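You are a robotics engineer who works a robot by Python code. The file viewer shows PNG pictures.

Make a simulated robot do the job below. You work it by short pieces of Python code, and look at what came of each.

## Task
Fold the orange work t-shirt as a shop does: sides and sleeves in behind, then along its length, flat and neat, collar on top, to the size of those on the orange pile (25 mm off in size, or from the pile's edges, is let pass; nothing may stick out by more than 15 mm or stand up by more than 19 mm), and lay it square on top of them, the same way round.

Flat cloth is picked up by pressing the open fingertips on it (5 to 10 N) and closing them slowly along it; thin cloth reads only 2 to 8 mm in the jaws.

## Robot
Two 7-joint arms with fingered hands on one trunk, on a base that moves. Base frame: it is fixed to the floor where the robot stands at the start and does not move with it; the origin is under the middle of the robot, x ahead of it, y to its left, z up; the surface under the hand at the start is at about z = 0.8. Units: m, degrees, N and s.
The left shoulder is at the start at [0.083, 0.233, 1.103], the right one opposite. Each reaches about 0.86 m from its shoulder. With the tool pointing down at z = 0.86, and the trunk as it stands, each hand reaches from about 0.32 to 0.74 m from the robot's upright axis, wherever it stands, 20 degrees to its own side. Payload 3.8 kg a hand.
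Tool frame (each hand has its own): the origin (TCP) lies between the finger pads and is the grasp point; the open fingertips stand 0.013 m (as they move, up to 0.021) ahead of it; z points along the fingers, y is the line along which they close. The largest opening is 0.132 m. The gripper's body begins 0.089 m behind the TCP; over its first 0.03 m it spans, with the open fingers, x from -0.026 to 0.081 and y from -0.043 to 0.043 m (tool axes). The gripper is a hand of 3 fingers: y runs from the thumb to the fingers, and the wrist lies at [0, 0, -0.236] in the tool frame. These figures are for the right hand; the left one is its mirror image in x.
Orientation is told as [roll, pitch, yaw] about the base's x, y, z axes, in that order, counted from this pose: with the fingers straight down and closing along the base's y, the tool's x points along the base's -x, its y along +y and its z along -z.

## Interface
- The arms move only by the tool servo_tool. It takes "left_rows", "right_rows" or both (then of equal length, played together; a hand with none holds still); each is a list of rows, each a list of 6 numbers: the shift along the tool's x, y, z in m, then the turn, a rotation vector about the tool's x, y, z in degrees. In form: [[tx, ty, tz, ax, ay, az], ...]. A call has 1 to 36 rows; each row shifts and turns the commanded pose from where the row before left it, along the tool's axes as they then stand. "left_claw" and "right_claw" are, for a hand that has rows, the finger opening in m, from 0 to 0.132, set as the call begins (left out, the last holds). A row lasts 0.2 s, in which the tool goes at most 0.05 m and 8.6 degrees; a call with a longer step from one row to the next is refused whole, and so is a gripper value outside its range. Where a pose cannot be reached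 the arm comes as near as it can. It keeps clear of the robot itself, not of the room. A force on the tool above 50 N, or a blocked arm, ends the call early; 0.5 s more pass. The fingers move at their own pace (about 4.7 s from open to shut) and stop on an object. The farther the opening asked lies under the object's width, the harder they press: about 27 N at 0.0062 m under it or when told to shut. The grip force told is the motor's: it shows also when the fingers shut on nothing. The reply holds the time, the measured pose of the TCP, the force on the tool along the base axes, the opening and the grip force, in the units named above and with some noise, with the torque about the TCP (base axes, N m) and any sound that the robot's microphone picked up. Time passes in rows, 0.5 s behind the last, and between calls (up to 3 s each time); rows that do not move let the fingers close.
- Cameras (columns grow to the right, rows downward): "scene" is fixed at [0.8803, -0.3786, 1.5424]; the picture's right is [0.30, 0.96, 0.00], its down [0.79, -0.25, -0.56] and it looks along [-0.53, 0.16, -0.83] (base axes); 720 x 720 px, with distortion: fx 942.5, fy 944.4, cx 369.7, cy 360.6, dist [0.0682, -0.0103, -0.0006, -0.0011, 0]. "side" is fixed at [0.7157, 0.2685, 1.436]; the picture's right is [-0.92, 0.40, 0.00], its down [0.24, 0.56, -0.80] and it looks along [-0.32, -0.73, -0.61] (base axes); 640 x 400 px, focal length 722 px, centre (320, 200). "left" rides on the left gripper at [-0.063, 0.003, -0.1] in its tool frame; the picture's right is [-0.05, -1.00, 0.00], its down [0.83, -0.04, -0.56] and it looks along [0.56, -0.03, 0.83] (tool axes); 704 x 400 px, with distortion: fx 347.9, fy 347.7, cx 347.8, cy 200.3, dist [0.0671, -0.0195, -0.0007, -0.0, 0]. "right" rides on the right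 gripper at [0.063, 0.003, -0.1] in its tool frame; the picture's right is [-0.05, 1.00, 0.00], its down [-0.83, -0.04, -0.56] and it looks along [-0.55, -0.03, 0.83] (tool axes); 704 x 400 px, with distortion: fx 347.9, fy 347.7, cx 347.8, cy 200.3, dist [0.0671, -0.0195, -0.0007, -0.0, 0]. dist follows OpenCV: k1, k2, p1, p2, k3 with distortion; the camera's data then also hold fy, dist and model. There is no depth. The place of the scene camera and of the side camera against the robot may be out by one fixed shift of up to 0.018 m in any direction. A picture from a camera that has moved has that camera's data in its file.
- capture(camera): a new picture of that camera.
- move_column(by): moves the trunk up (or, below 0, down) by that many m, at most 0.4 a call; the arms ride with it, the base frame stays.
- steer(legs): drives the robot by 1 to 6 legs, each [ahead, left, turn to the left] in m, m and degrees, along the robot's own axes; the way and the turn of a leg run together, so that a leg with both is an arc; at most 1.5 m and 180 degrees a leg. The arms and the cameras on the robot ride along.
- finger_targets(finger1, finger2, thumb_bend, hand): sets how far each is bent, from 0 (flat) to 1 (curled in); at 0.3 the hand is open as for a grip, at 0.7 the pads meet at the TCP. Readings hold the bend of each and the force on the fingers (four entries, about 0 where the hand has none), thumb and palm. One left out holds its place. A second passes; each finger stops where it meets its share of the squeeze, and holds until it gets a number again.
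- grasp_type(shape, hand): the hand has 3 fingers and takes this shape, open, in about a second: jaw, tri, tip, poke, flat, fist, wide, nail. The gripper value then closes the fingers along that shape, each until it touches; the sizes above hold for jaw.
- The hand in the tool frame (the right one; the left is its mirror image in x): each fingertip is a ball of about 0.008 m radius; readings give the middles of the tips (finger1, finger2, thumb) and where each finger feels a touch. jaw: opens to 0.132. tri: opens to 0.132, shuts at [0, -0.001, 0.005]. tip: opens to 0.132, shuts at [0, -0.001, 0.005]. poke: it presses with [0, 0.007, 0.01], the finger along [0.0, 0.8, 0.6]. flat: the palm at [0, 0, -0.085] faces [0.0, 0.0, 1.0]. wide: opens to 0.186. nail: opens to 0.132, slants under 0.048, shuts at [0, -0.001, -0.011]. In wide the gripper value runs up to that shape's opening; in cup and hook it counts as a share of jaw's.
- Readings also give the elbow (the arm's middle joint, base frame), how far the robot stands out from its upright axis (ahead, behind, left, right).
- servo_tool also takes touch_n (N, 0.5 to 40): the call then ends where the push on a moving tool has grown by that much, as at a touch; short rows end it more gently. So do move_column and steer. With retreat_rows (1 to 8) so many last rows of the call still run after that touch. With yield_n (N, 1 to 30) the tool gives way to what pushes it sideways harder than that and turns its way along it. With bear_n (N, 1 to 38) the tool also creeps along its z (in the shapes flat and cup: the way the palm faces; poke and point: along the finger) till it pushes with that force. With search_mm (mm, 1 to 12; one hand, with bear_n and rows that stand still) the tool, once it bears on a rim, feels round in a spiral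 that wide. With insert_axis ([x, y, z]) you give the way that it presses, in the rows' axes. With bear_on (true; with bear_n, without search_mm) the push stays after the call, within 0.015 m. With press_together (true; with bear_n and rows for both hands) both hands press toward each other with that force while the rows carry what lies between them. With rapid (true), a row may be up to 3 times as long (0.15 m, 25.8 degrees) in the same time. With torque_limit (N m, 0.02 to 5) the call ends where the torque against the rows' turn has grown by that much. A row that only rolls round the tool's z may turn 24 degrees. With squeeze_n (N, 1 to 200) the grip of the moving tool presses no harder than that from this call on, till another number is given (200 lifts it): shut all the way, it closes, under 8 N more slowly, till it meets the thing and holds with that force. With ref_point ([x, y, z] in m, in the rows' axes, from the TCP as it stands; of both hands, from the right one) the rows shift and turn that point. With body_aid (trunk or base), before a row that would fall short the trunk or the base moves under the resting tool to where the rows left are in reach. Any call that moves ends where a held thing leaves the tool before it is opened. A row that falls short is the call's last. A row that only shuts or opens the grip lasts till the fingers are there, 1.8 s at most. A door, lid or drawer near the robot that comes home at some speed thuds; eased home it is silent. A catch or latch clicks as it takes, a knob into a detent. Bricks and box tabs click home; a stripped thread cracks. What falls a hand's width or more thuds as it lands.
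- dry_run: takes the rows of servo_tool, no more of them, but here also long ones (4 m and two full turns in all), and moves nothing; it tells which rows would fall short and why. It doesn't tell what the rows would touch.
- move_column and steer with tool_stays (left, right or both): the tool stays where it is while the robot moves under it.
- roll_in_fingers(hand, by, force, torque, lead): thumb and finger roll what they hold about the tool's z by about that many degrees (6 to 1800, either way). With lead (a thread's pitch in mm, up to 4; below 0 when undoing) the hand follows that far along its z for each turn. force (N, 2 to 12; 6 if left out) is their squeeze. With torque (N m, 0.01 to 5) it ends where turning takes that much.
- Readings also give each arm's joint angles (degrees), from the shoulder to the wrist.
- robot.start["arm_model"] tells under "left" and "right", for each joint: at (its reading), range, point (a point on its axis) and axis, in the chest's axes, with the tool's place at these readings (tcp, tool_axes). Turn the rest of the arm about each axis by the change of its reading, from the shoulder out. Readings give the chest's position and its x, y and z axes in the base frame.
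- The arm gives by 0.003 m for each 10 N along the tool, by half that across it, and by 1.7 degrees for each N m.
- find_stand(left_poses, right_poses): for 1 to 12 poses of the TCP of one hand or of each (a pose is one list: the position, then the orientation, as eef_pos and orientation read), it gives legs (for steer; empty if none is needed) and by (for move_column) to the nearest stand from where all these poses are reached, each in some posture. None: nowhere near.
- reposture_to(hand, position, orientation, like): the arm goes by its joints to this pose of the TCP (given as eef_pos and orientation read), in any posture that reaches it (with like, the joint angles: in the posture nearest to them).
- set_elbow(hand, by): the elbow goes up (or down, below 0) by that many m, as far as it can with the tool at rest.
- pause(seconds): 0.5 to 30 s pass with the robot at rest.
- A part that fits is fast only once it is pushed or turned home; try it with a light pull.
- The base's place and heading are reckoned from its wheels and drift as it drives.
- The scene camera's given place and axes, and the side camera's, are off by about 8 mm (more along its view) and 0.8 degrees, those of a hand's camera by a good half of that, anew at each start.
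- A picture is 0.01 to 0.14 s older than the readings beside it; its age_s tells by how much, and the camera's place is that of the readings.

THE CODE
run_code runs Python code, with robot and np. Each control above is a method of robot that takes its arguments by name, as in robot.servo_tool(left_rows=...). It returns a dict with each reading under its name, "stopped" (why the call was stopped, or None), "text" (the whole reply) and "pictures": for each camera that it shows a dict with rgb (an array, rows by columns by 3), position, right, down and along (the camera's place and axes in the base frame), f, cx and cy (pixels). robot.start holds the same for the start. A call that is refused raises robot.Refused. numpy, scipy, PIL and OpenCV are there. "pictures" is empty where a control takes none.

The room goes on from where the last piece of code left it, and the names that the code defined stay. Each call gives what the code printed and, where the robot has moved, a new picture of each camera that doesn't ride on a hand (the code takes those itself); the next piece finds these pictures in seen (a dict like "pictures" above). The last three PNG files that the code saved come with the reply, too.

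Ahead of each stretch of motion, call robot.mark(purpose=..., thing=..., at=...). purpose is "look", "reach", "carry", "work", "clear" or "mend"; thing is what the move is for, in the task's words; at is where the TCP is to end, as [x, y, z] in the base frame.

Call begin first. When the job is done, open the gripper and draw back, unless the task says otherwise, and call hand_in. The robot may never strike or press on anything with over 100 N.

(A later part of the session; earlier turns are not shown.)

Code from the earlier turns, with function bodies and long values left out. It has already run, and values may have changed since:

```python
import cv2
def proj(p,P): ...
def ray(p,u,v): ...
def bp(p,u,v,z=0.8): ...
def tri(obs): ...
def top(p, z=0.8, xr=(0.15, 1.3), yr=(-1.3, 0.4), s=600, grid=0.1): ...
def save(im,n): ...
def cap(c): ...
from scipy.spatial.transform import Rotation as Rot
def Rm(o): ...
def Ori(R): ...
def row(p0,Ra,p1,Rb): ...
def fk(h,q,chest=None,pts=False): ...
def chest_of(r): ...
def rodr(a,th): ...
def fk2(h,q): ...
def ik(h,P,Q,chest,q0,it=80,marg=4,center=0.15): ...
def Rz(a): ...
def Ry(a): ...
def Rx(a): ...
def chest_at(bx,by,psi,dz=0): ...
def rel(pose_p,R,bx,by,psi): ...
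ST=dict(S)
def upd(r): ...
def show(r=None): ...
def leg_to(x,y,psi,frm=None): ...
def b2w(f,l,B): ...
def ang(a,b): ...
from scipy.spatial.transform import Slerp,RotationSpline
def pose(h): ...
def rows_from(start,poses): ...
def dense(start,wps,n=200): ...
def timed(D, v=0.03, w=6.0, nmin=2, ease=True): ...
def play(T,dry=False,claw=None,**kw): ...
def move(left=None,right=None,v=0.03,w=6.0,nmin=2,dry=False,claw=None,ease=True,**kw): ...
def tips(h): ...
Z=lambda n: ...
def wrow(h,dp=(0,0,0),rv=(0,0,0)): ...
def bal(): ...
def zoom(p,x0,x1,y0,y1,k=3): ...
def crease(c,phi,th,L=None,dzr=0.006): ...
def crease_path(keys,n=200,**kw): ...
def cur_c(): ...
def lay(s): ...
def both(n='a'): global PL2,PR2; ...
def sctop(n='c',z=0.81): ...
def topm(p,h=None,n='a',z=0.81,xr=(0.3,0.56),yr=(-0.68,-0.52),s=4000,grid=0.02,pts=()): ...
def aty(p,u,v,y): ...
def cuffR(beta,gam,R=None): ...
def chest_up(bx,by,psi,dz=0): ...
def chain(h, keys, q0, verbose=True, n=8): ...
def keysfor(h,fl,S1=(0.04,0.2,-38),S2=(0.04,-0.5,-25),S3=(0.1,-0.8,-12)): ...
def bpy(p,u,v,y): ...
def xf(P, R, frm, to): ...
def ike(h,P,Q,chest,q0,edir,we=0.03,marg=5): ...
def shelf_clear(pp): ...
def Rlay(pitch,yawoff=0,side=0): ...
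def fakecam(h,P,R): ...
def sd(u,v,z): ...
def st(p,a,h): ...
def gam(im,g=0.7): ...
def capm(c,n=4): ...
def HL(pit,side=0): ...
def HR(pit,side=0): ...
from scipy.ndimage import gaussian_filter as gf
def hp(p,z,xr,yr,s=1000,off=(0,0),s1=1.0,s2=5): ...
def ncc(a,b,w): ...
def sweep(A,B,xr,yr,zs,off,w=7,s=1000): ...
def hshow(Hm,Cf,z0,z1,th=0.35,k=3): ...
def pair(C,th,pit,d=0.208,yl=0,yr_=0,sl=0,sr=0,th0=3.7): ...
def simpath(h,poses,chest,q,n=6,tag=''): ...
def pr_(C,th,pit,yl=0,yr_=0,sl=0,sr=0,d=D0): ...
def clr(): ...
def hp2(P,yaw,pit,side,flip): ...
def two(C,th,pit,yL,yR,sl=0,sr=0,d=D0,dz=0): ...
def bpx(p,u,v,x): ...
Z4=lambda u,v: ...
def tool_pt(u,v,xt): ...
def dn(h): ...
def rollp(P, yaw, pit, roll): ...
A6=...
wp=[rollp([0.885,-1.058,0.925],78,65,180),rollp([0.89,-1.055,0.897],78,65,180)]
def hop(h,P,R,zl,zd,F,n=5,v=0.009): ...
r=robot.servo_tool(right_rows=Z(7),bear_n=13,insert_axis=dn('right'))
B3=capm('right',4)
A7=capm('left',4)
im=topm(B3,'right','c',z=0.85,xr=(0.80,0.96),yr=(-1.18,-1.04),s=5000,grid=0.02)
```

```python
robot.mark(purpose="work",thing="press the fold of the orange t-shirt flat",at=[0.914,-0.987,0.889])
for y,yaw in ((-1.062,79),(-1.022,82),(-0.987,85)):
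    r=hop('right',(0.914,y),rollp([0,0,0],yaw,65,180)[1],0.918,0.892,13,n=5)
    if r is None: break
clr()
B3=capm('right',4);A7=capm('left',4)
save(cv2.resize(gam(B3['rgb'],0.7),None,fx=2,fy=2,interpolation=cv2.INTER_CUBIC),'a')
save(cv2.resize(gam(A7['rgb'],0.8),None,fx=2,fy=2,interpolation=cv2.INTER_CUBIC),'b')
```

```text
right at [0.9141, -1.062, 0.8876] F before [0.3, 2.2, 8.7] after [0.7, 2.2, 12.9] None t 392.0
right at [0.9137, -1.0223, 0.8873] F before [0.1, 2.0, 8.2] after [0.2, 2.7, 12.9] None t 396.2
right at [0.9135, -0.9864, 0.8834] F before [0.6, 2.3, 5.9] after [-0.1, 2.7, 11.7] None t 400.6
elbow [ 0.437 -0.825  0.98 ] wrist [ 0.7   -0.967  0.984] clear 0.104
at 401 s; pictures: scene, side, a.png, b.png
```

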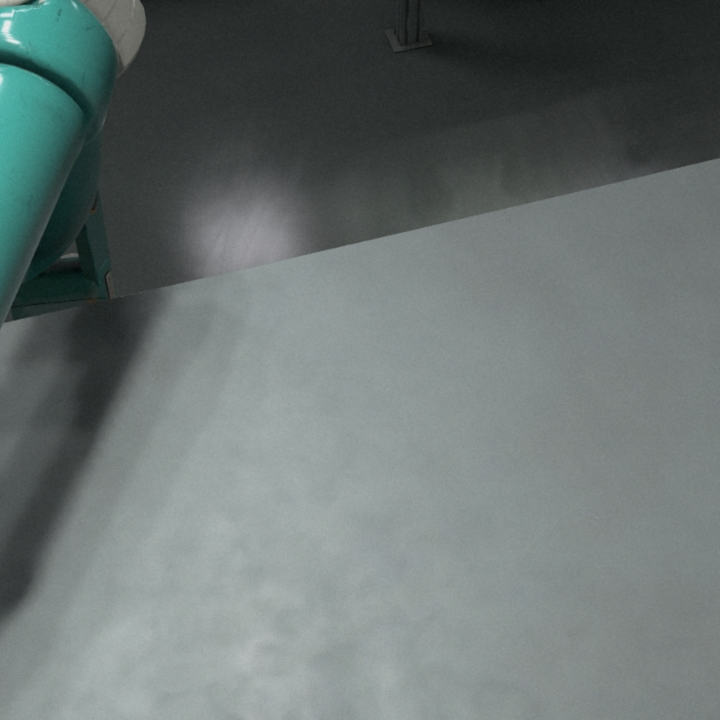

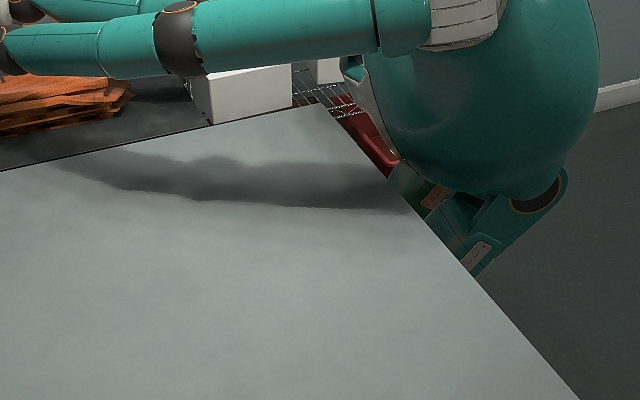

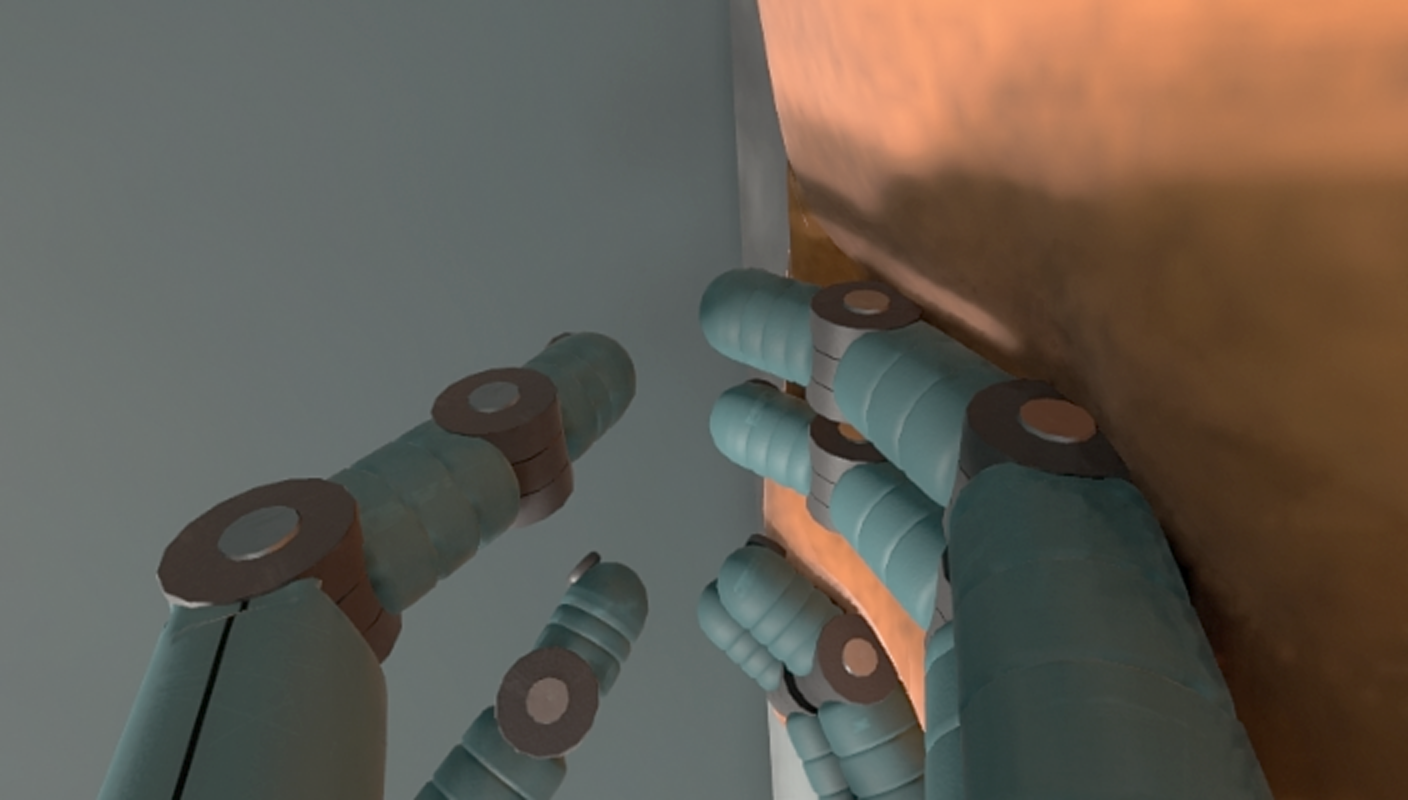

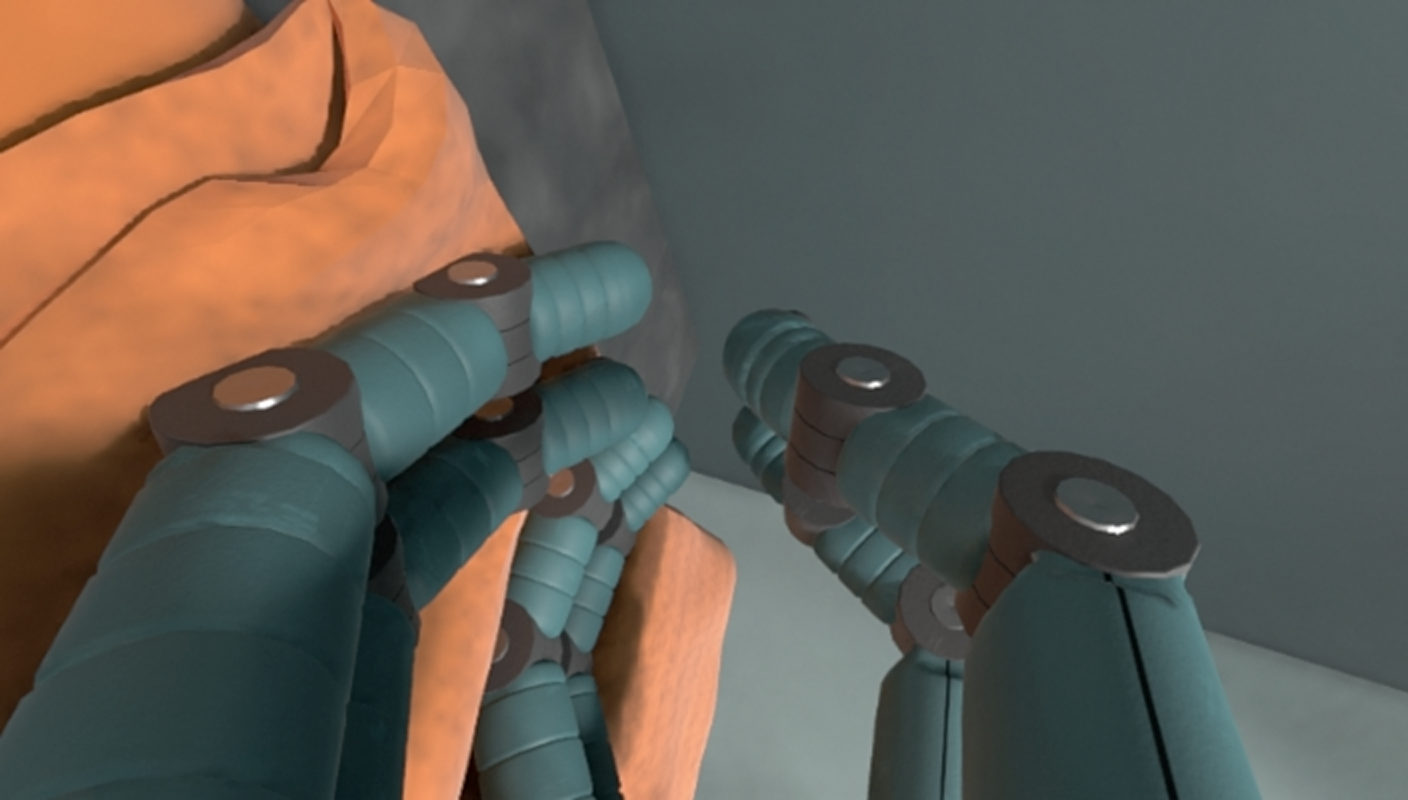

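```python
print([np.round(bpy(A7,735/2,570/2,y),3).tolist() for y in (-1.07,-1.10,-1.115)],[np.round(bpy(A6,750/2,610/2,y),3).tolist() for y in (-1.07,-1.10,-1.115)])
wpL=[hp2([0.90,-0.92,0.915],56,64,0,False),hp2([0.86,-0.885,0.95],72,45,0,False),hp2([0.80,-0.86,0.972],90,25,0,False)]
wpR=[rollp([0.91,-0.992,0.925],85,65,180),rollp([0.88,-1.09,0.94],76,65,180),rollp([0.84,-1.175,0.93],68,66,180)]
ch=chest_of(ST)
simpath('left',[pose('left')]+wpL,ch,np.array(ST['left_joint angles']));simpath('right',[pose('right')]+wpR,ch,np.array(ST['right_joint angles']))
r=move(left=wpL,right=wpR,v=0.02,w=5,dry=True);print(r['text'][:300])
```

```text
[[0.9, -1.07, 0.869], [0.903, -1.1, 0.864], [0.905, -1.115, 0.862]] [[0.889, -1.07, 0.878], [0.891, -1.1, 0.874], [0.893, -1.115, 0.872]]
 l0 [ 106   11  -83   27 -145   17   62] err 0.000 sw 0.62 elb [ 0.53 -0.59  1.03] wr [ 0.73 -0.8   0.96] clear 0.357
 l1 [ 113   18  -90   39 -134   27   62] err 0.000 sw 0.60 elb [ 0.54 -0.57  1.07] wr [ 0.72 -0.8   1.02] clear 0.349
 l2 [ 123   18  -89   41 -111   56   57] err 0.000 sw 0.60 elb [ 0.54 -0.58  1.13] wr [ 0.7  -0.83  1.12] clear 0.311
 l3 [129   3 -83  11 -96  80  49] err 0.001 sw 0.62 elb [ 0.48 -0.66  1.15] wr [ 0.7  -0.86  1.19] clear 0.288
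 r0 [ 99 -11  76  57 -18 -39 132] err 0.000 sw 0.57 elb [ 0.44 -0.82  0.98] wr [ 0.7  -0.97  0.98] clear 0.104
 r1 [104 -11  81  61 -22 -44 130] err 0.000 sw 0.56 elb [ 0.44 -0.82  1.01] wr [ 0.7  -0.97  1.02] clear 0.104
 r2 [106  -7  87  66 -25 -45 129] err 0.000 sw 0.55 elb [ 0.45 -0.84  1.02] wr [ 0.67 -1.04  1.04] clear 0.104
 r3 [105  -3  91  70 -23 -44 125] err 0.000 sw 0.54 elb [ 0.45 -0.86  1.02] wr [ 0.64 -1.09  1.03] clear 0.091
15 rows: every row is in reach []
every row is in reach
left fingertips at the last pose, as now bent (base frame): [[0.79, -0.849, 0.956], [0.79, -0.873, 0.955], [0.816, -0.861, 0.97]]
right fingertips at the last pose, as now bent (base frame): [[0.836, -1.186, 0.908], [0.845, -1.164, 0.908], [0.851, -1.179, 0.935]]
at 401 s; pictures: scene, side
```

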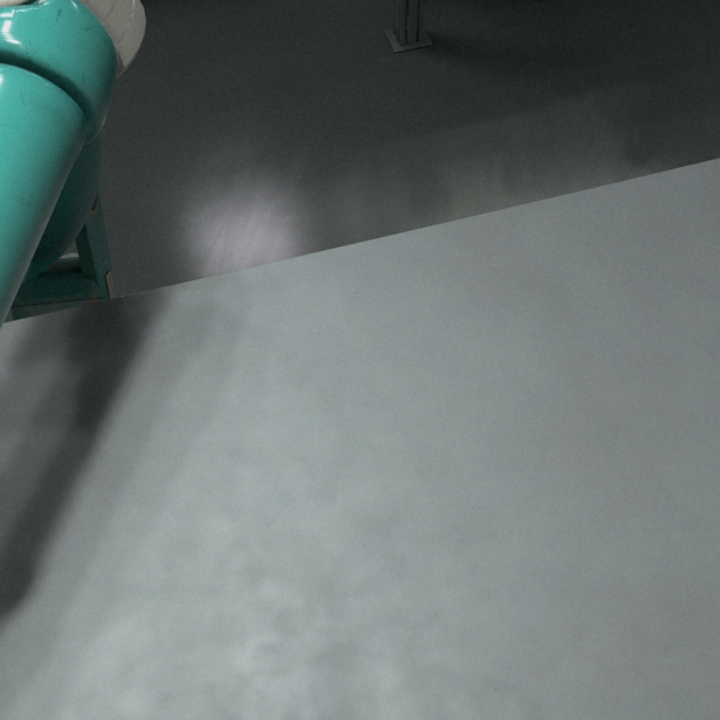

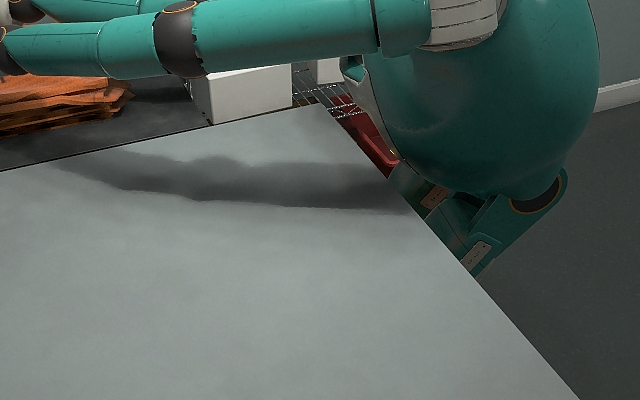

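```python
robot.mark(purpose="reach",thing="side edges of the orange t-shirt",at=[0.84,-1.175,0.93])
r=move(left=wpL[:1],right=wpR[:1],v=0.015,w=5)
A8=capm('left',3)
r=move(left=wpL[1:],right=wpR[1:],v=0.016,w=4.5,claw={'left':0.09});clr()
A2=capm('left',6);B4=capm('right',5)
save(cv2.resize(gam(A8['rgb'],0.8),None,fx=2,fy=2,interpolation=cv2.INTER_CUBIC),'a')
save(cv2.resize(gam(A2['rgb'],0.9),None,fx=2,fy=2,interpolation=cv2.INTER_CUBIC),'b')
save(cv2.resize(gam(B4['rgb'],0.6),None,fx=2,fy=2,interpolation=cv2.INTER_CUBIC),'c')
```

```text
t 402.5 stopped None base [0.1194, -0.6505, -13.4] chest [0.1525, -0.6537, 1.0901] 25.1
  left [0.9008, -0.921, 0.91] [-64.3, 0.0, 56.0] F [0.1, -0.9, -0.4] w 0.0139 g 0.0 q [ 110.   17.  -81.   40. -140.   29.   59.]
  right [0.9106, -0.9923, 0.9183] [-65.2, -0.2, 85.4] F [0.5, 2.3, 1.4] w 0.0133 g 0.1 q [101. -11.  75.  61. -19. -45. 133.]
t 406.1 stopped None base [0.1194, -0.6505, -13.4] chest [0.1527, -0.6535, 1.0899] 25.1
  left [0.7997, -0.8596, 0.9713] [-24.8, 0.0, 90.2] F [-0.2, -0.4, -0.1] w 0.0881 g 0.0 q [ 128.    2.  -65.    9. -114.   82.   48.]
  right [0.8388, -1.1741, 0.9297] [-66.0, -0.1, 68.1] F [0.7, 1.8, 1.5] w 0.0133 g 0.1 q [ 98.  -3.  78.  71. -20. -48. 134.]
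elbow [ 0.446 -0.87   0.981] wrist [ 0.638 -1.094  1.026] clear 0.084
at 406 s; pictures: scene, side, a.png, b.png, c.png
```

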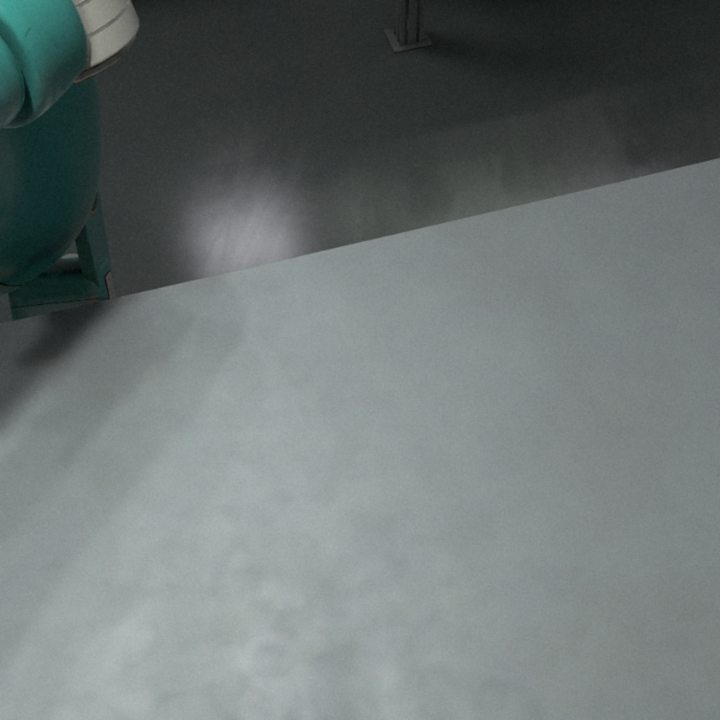

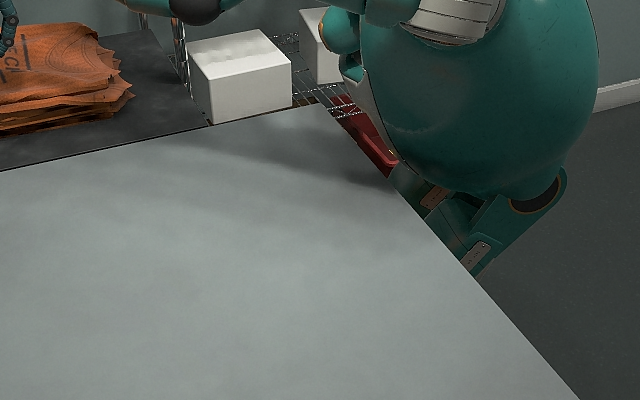

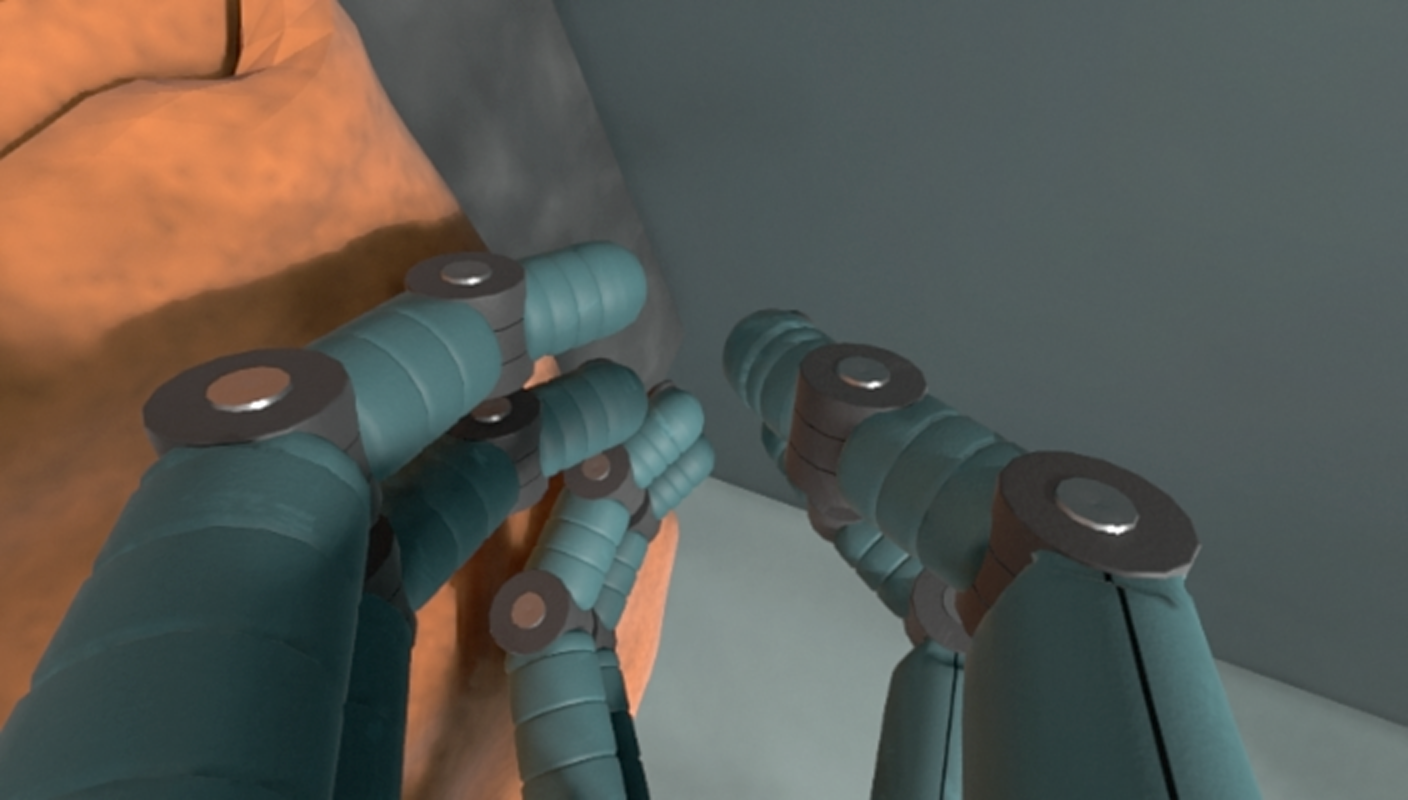

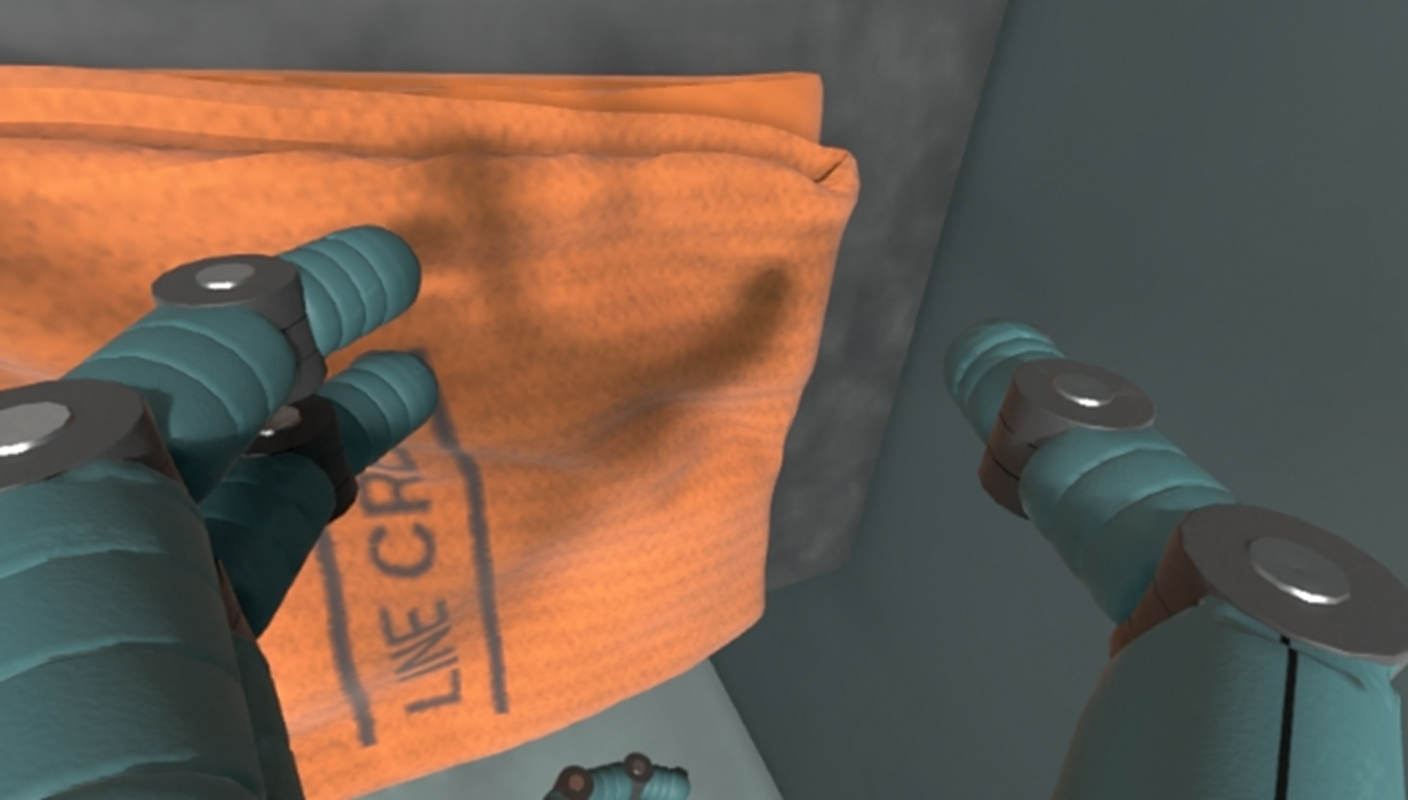

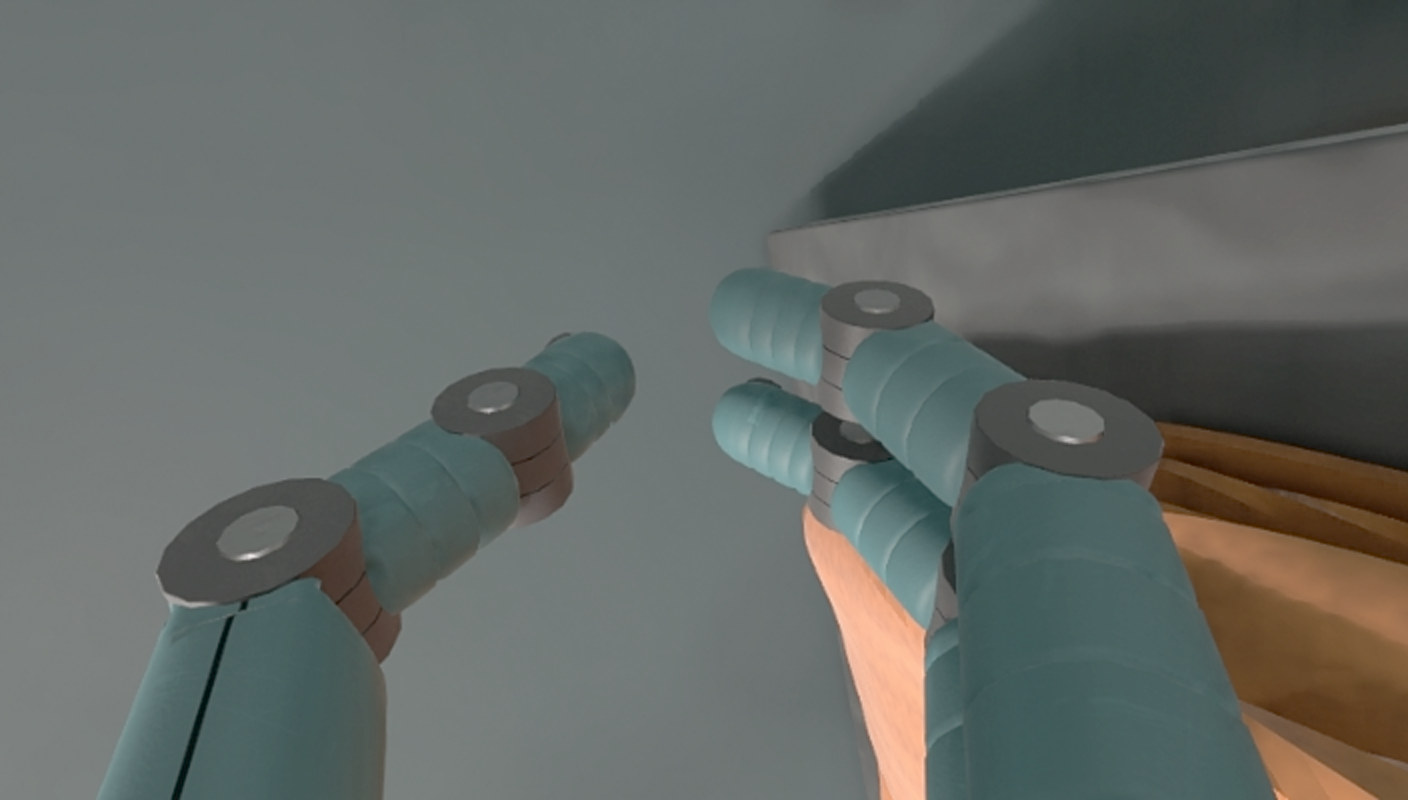

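```python
robot.mark(purpose="look",thing="height of the orange t-shirt on the pile",at=[0.72,-0.86,0.985])
wpL=[hp2([0.725,-0.86,0.985],90,14,0,False)]
wpR=[rollp([0.80,-1.185,0.93],66,66,180)]
simpath('right',[pose('right')]+wpR,ch,np.array(ST['right_joint angles']))
r=move(left=wpL,right=wpR,v=0.008,w=2,dry=True)
if 'every row' in r['text']:
    r=move(left=wpL,right=wpR,v=0.008,w=2,claw={'right':0.09});clr()
    A1=capm('left',6);B5=capm('right',6);SD4=capm('side',6)
    save(cv2.resize(gam(A1['rgb'],0.9),None,fx=2,fy=2,interpolation=cv2.INTER_CUBIC),'a')
    save(np.ascontiguousarray(np.rot90(cv2.resize(gam(B5['rgb'],0.6),None,fx=2,fy=2,interpolation=cv2.INTER_CUBIC),-1)),'b')
    zs=np.arange(0.825,0.895,0.001)
    Hm,Cf=sweep(A1,A2,(0.64,0.94),(-1.15,-0.81),zs,np.zeros(3))
    save(hshow(Hm,Cf,0.832,0.892,k=3),'c')
```

```text
r0 [ 98  -3  79  71 -20 -47 134] err 0.000 sw 0.54 elb [ 0.45 -0.87  0.99] wr [ 0.64 -1.09  1.03] clear 0.085
 r1 [100  -7  85  81 -20 -51 126] err 0.000 sw 0.51 elb [ 0.44 -0.85  0.99] wr [ 0.6  -1.1   1.03] clear 0.073
12 rows: every row is in reach []
t 408.8 stopped None base [0.1194, -0.6505, -13.4] chest [0.1525, -0.6536, 1.09] 25.1
  left [0.7256, -0.8603, 0.9858] [-14.0, 0.0, 90.1] F [0.2, 0.1, -0.5] w 0.0881 g 0.0 q [ 126.   14.  -67.   38. -102.   95.   64.]
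  right [0.8004, -1.1851, 0.931] [-66.1, -0.2, 66.2] F [0.9, 1.8, 1.3] w 0.0881 g 0.0 q [ 96.  -6.  78.  82. -18. -53. 132.]
elbow [ 0.439 -0.854  0.969] wrist [ 0.603 -1.098  1.027] clear 0.069
at 409 s; pictures: scene, side, a.png, b.png, c.png
```

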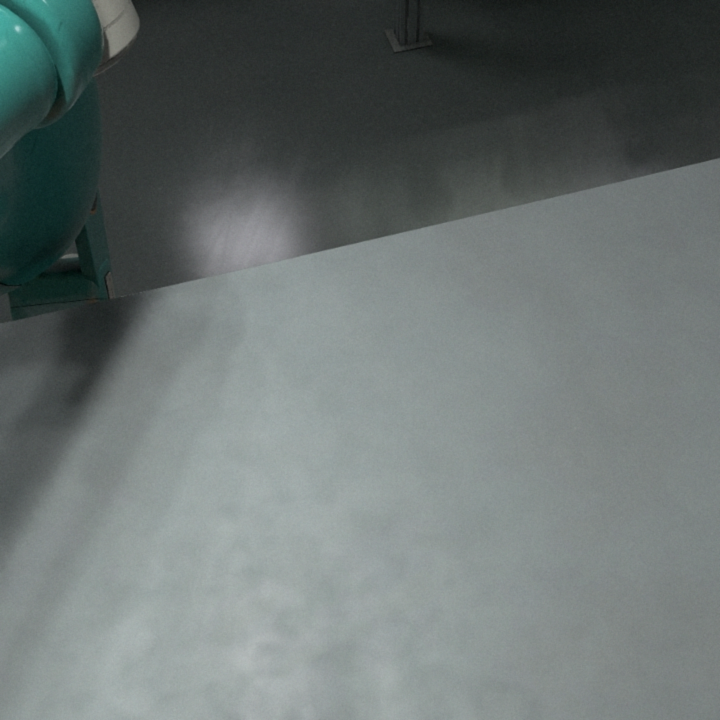

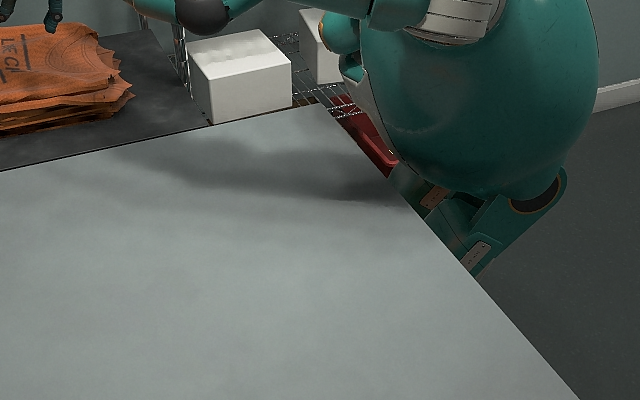

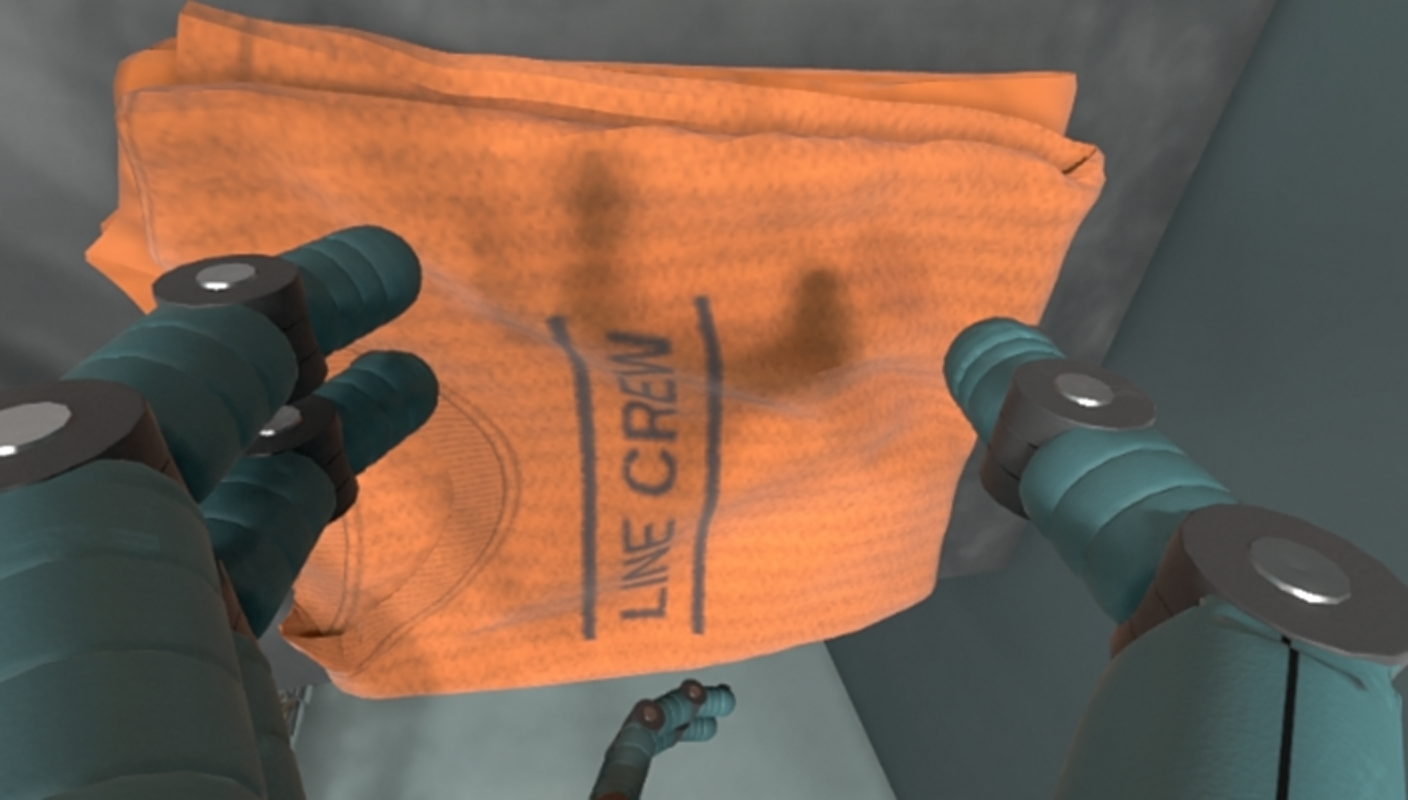

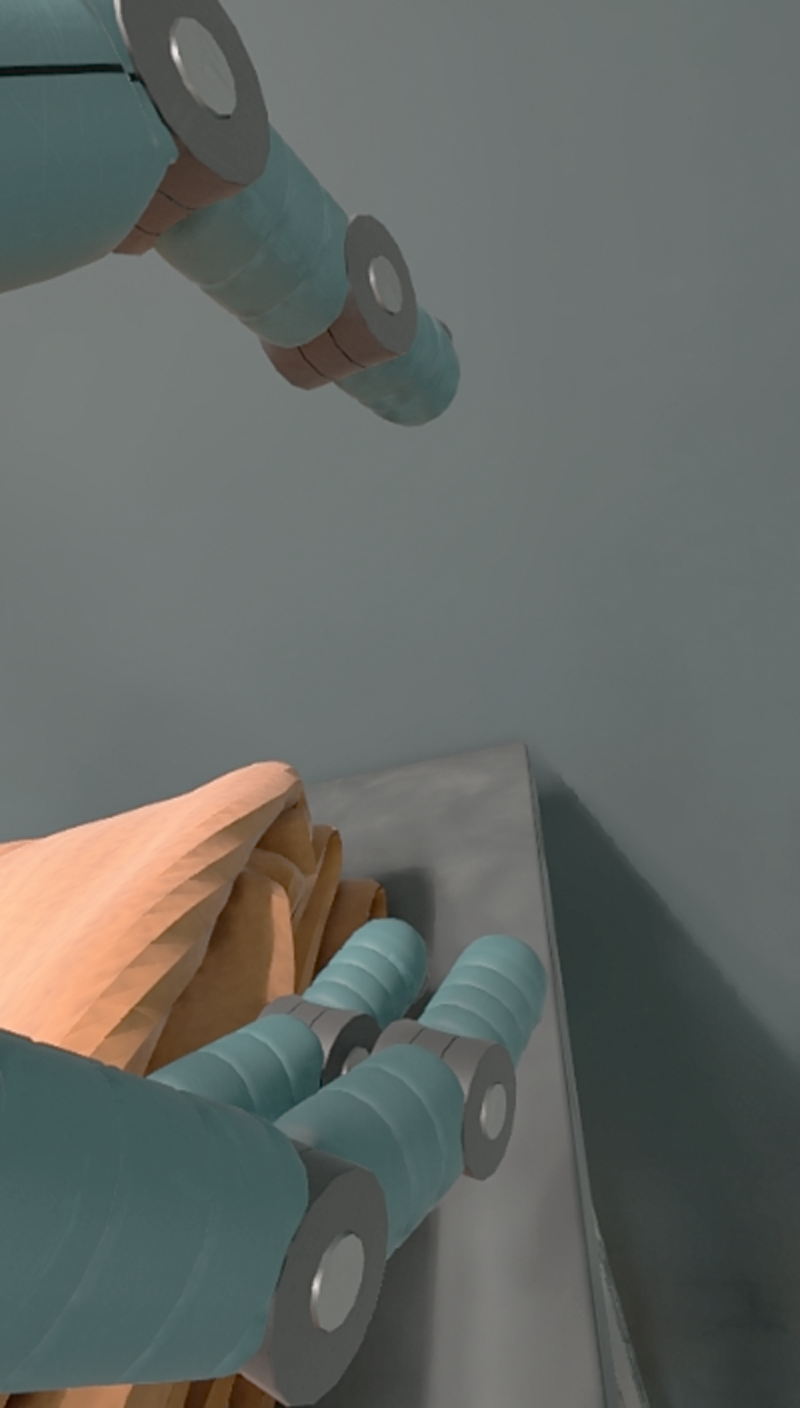

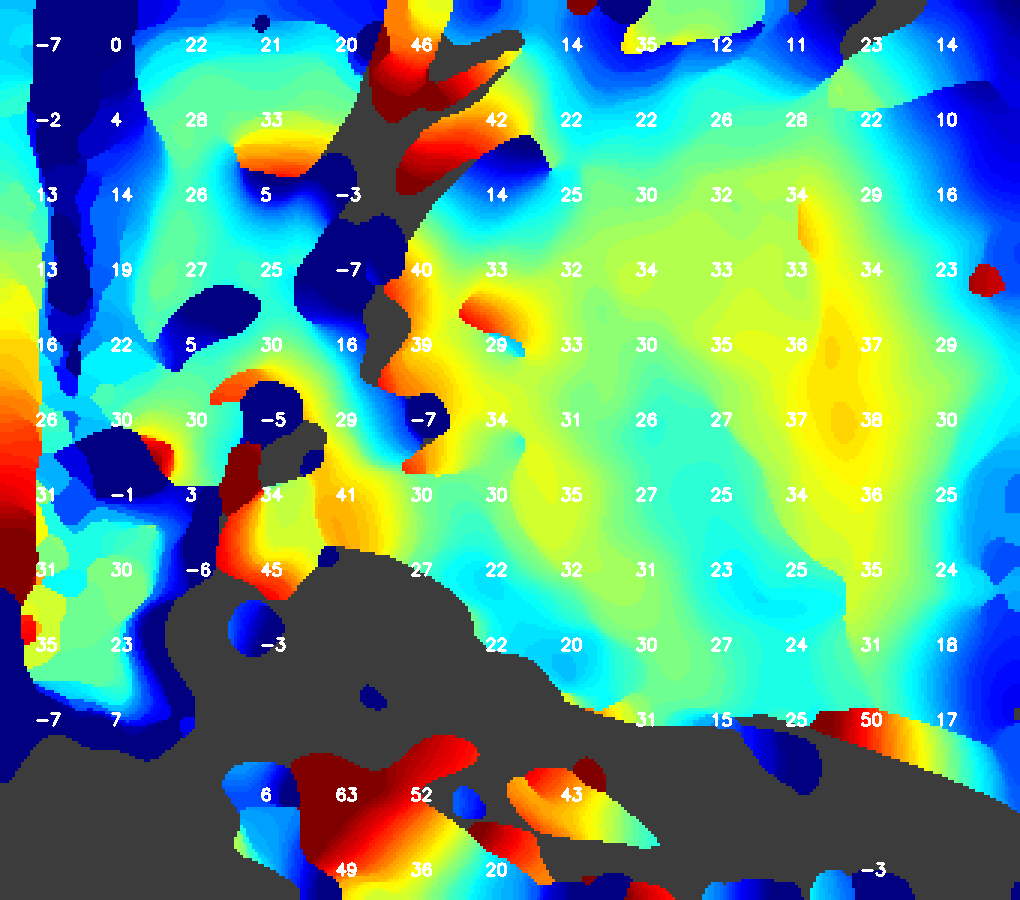

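```python
from scipy import ndimage as ndi
def omask(p):
    im=p['rgb'].astype(float);m=(im[...,0]>1.45*im[...,1])&(im[...,0]>70)
    m=ndi.binary_opening(m,iterations=1);m=ndi.binary_closing(m,iterations=2);m=ndi.binary_fill_holes(m)
    lab,n=ndi.label(m);m=lab==(np.argmax(np.bincount(lab.ravel())[1:])+1)
    return ndi.binary_erosion(m,iterations=2)
def prep(p,s1=0.7,s2=3.5):
    im=p['rgb'].astype(float);m=omask(p).astype(float);g=np.log(im[...,0]+im[...,1]+10)
    h=gf(g*m,s1)/(gf(m,s1)+1e-6)-gf(g*m,s2)/(gf(m,s2)+1e-6)
    return (np.clip(h,-.025,.025)*m).astype(np.float32),m.astype(np.float32)
def stereo(A,B,xr,yr,zs,w=5,s=1000,dz=0.0,off=(0,0,0)):
    ha,ma=prep(A);hb,mb=prep(B);H=int(round((xr[1]-xr[0])*s));W=int(round((yr[1]-yr[0])*s))
    X=xr[1]-(np.arange(H)+.5)/s;Y=yr[1]-(np.arange(W)+.5)/s;out=[]
    for z in zs:
        P=np.stack([np.repeat(X[:,None],W,1),np.repeat(Y[None],H,0),np.full((H,W),z)],-1)
        ua=proj(A,P).astype(np.float32);ub=proj(B,P+np.array(off)).astype(np.float32)
        rm=lambda im,u:cv2.remap(im,u[...,0],u[...,1],cv2.INTER_LINEAR)
        m=rm(ma,ua)*rm(mb,ub);a=rm(ha,ua)*m;b=rm(hb,ub)*m
        out.append(ncc(a,b,w)*np.clip(gf(m,w)/0.7,0,1)*(m>0.5))
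    V=gf(np.array(out),(1,0,0));return zs[V.argmax(0)]+dz,V.max(0)
def hshow2(Hm,Cf,xr,yr,z0=0.832,rng=0.05,th=0.4,k=3,step=20):
    im=cv2.applyColorMap((np.clip((Hm-z0)/rng,0,1)*255).astype(np.uint8),cv2.COLORMAP_JET)[...,::-1].copy();im[Cf<th]=60
    im=cv2.resize(im,None,fx=k,fy=k,interpolation=cv2.INTER_NEAREST)
    for i in range(step,Hm.shape[0],step):
        cv2.putText(im,'%.2f'%(xr[1]-i/1000),(0,i*k+5),0,0.45,(255,255,0),1)
        for j in range(step,Hm.shape[1],step):
            if i==step: cv2.putText(im,'%.2f'%(yr[1]-j/1000),(j*k-22,14),0,0.42,(255,255,0),1)
            if Cf[i,j]>th: cv2.putText(im,'%d'%round((Hm[i,j]-z0)*1000),(j*k-10,i*k+5),0,0.55,(0,0,0),2)
    return im
Xc,e=tri([(A1,1075/2,73/2),(A2,819/2,73/2)]);print('pile corner',Xc,e)
for nm,a,b in [('fold corner',(1096,147),(847,151)),('bar2 +y',(701,297),(419,349)),('bar2 -y',(698,633),(502,713)),('bar1 -y',(589,638),(368,744)),('-y fold corner',(934,592),(764,610))]:
    X,e=tri([(A1,a[0]/2,a[1]/2),(A2,b[0]/2,b[1]/2)]);print(nm,np.round(X,3),np.round(e[0],4))
xr=(0.64,0.94);yr=(-1.15,-0.81)
Hm,Cf=stereo(A1,A2,xr,yr,np.arange(0.825,0.895,0.001));save(hshow2(Hm,Cf,xr,yr),'a')
save(gam(zoom(SD4,0,160,5,145,8),0.7),'b')
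topm(A1,None,'c',z=0.858,xr=(0.52,0.98),yr=(-1.18,-0.78),s=2200,grid=0.02)
```

```text
pile corner [ 0.911 -0.837  0.832] [np.float64(0.0002078535201196399), np.float64(0.00020785352011975567)]
fold corner [ 0.915 -0.859  0.852] 0.0003
bar2 +y [ 0.762 -0.907  0.86 ] 0.0
bar2 -y [ 0.768 -1.084  0.87 ] 0.0002
bar1 -y [ 0.716 -1.086  0.86 ] 0.0002
-y fold corner [ 0.91  -1.101  0.855] 0.0013
at 409 s; pictures: a.png, b.png, c.png
```

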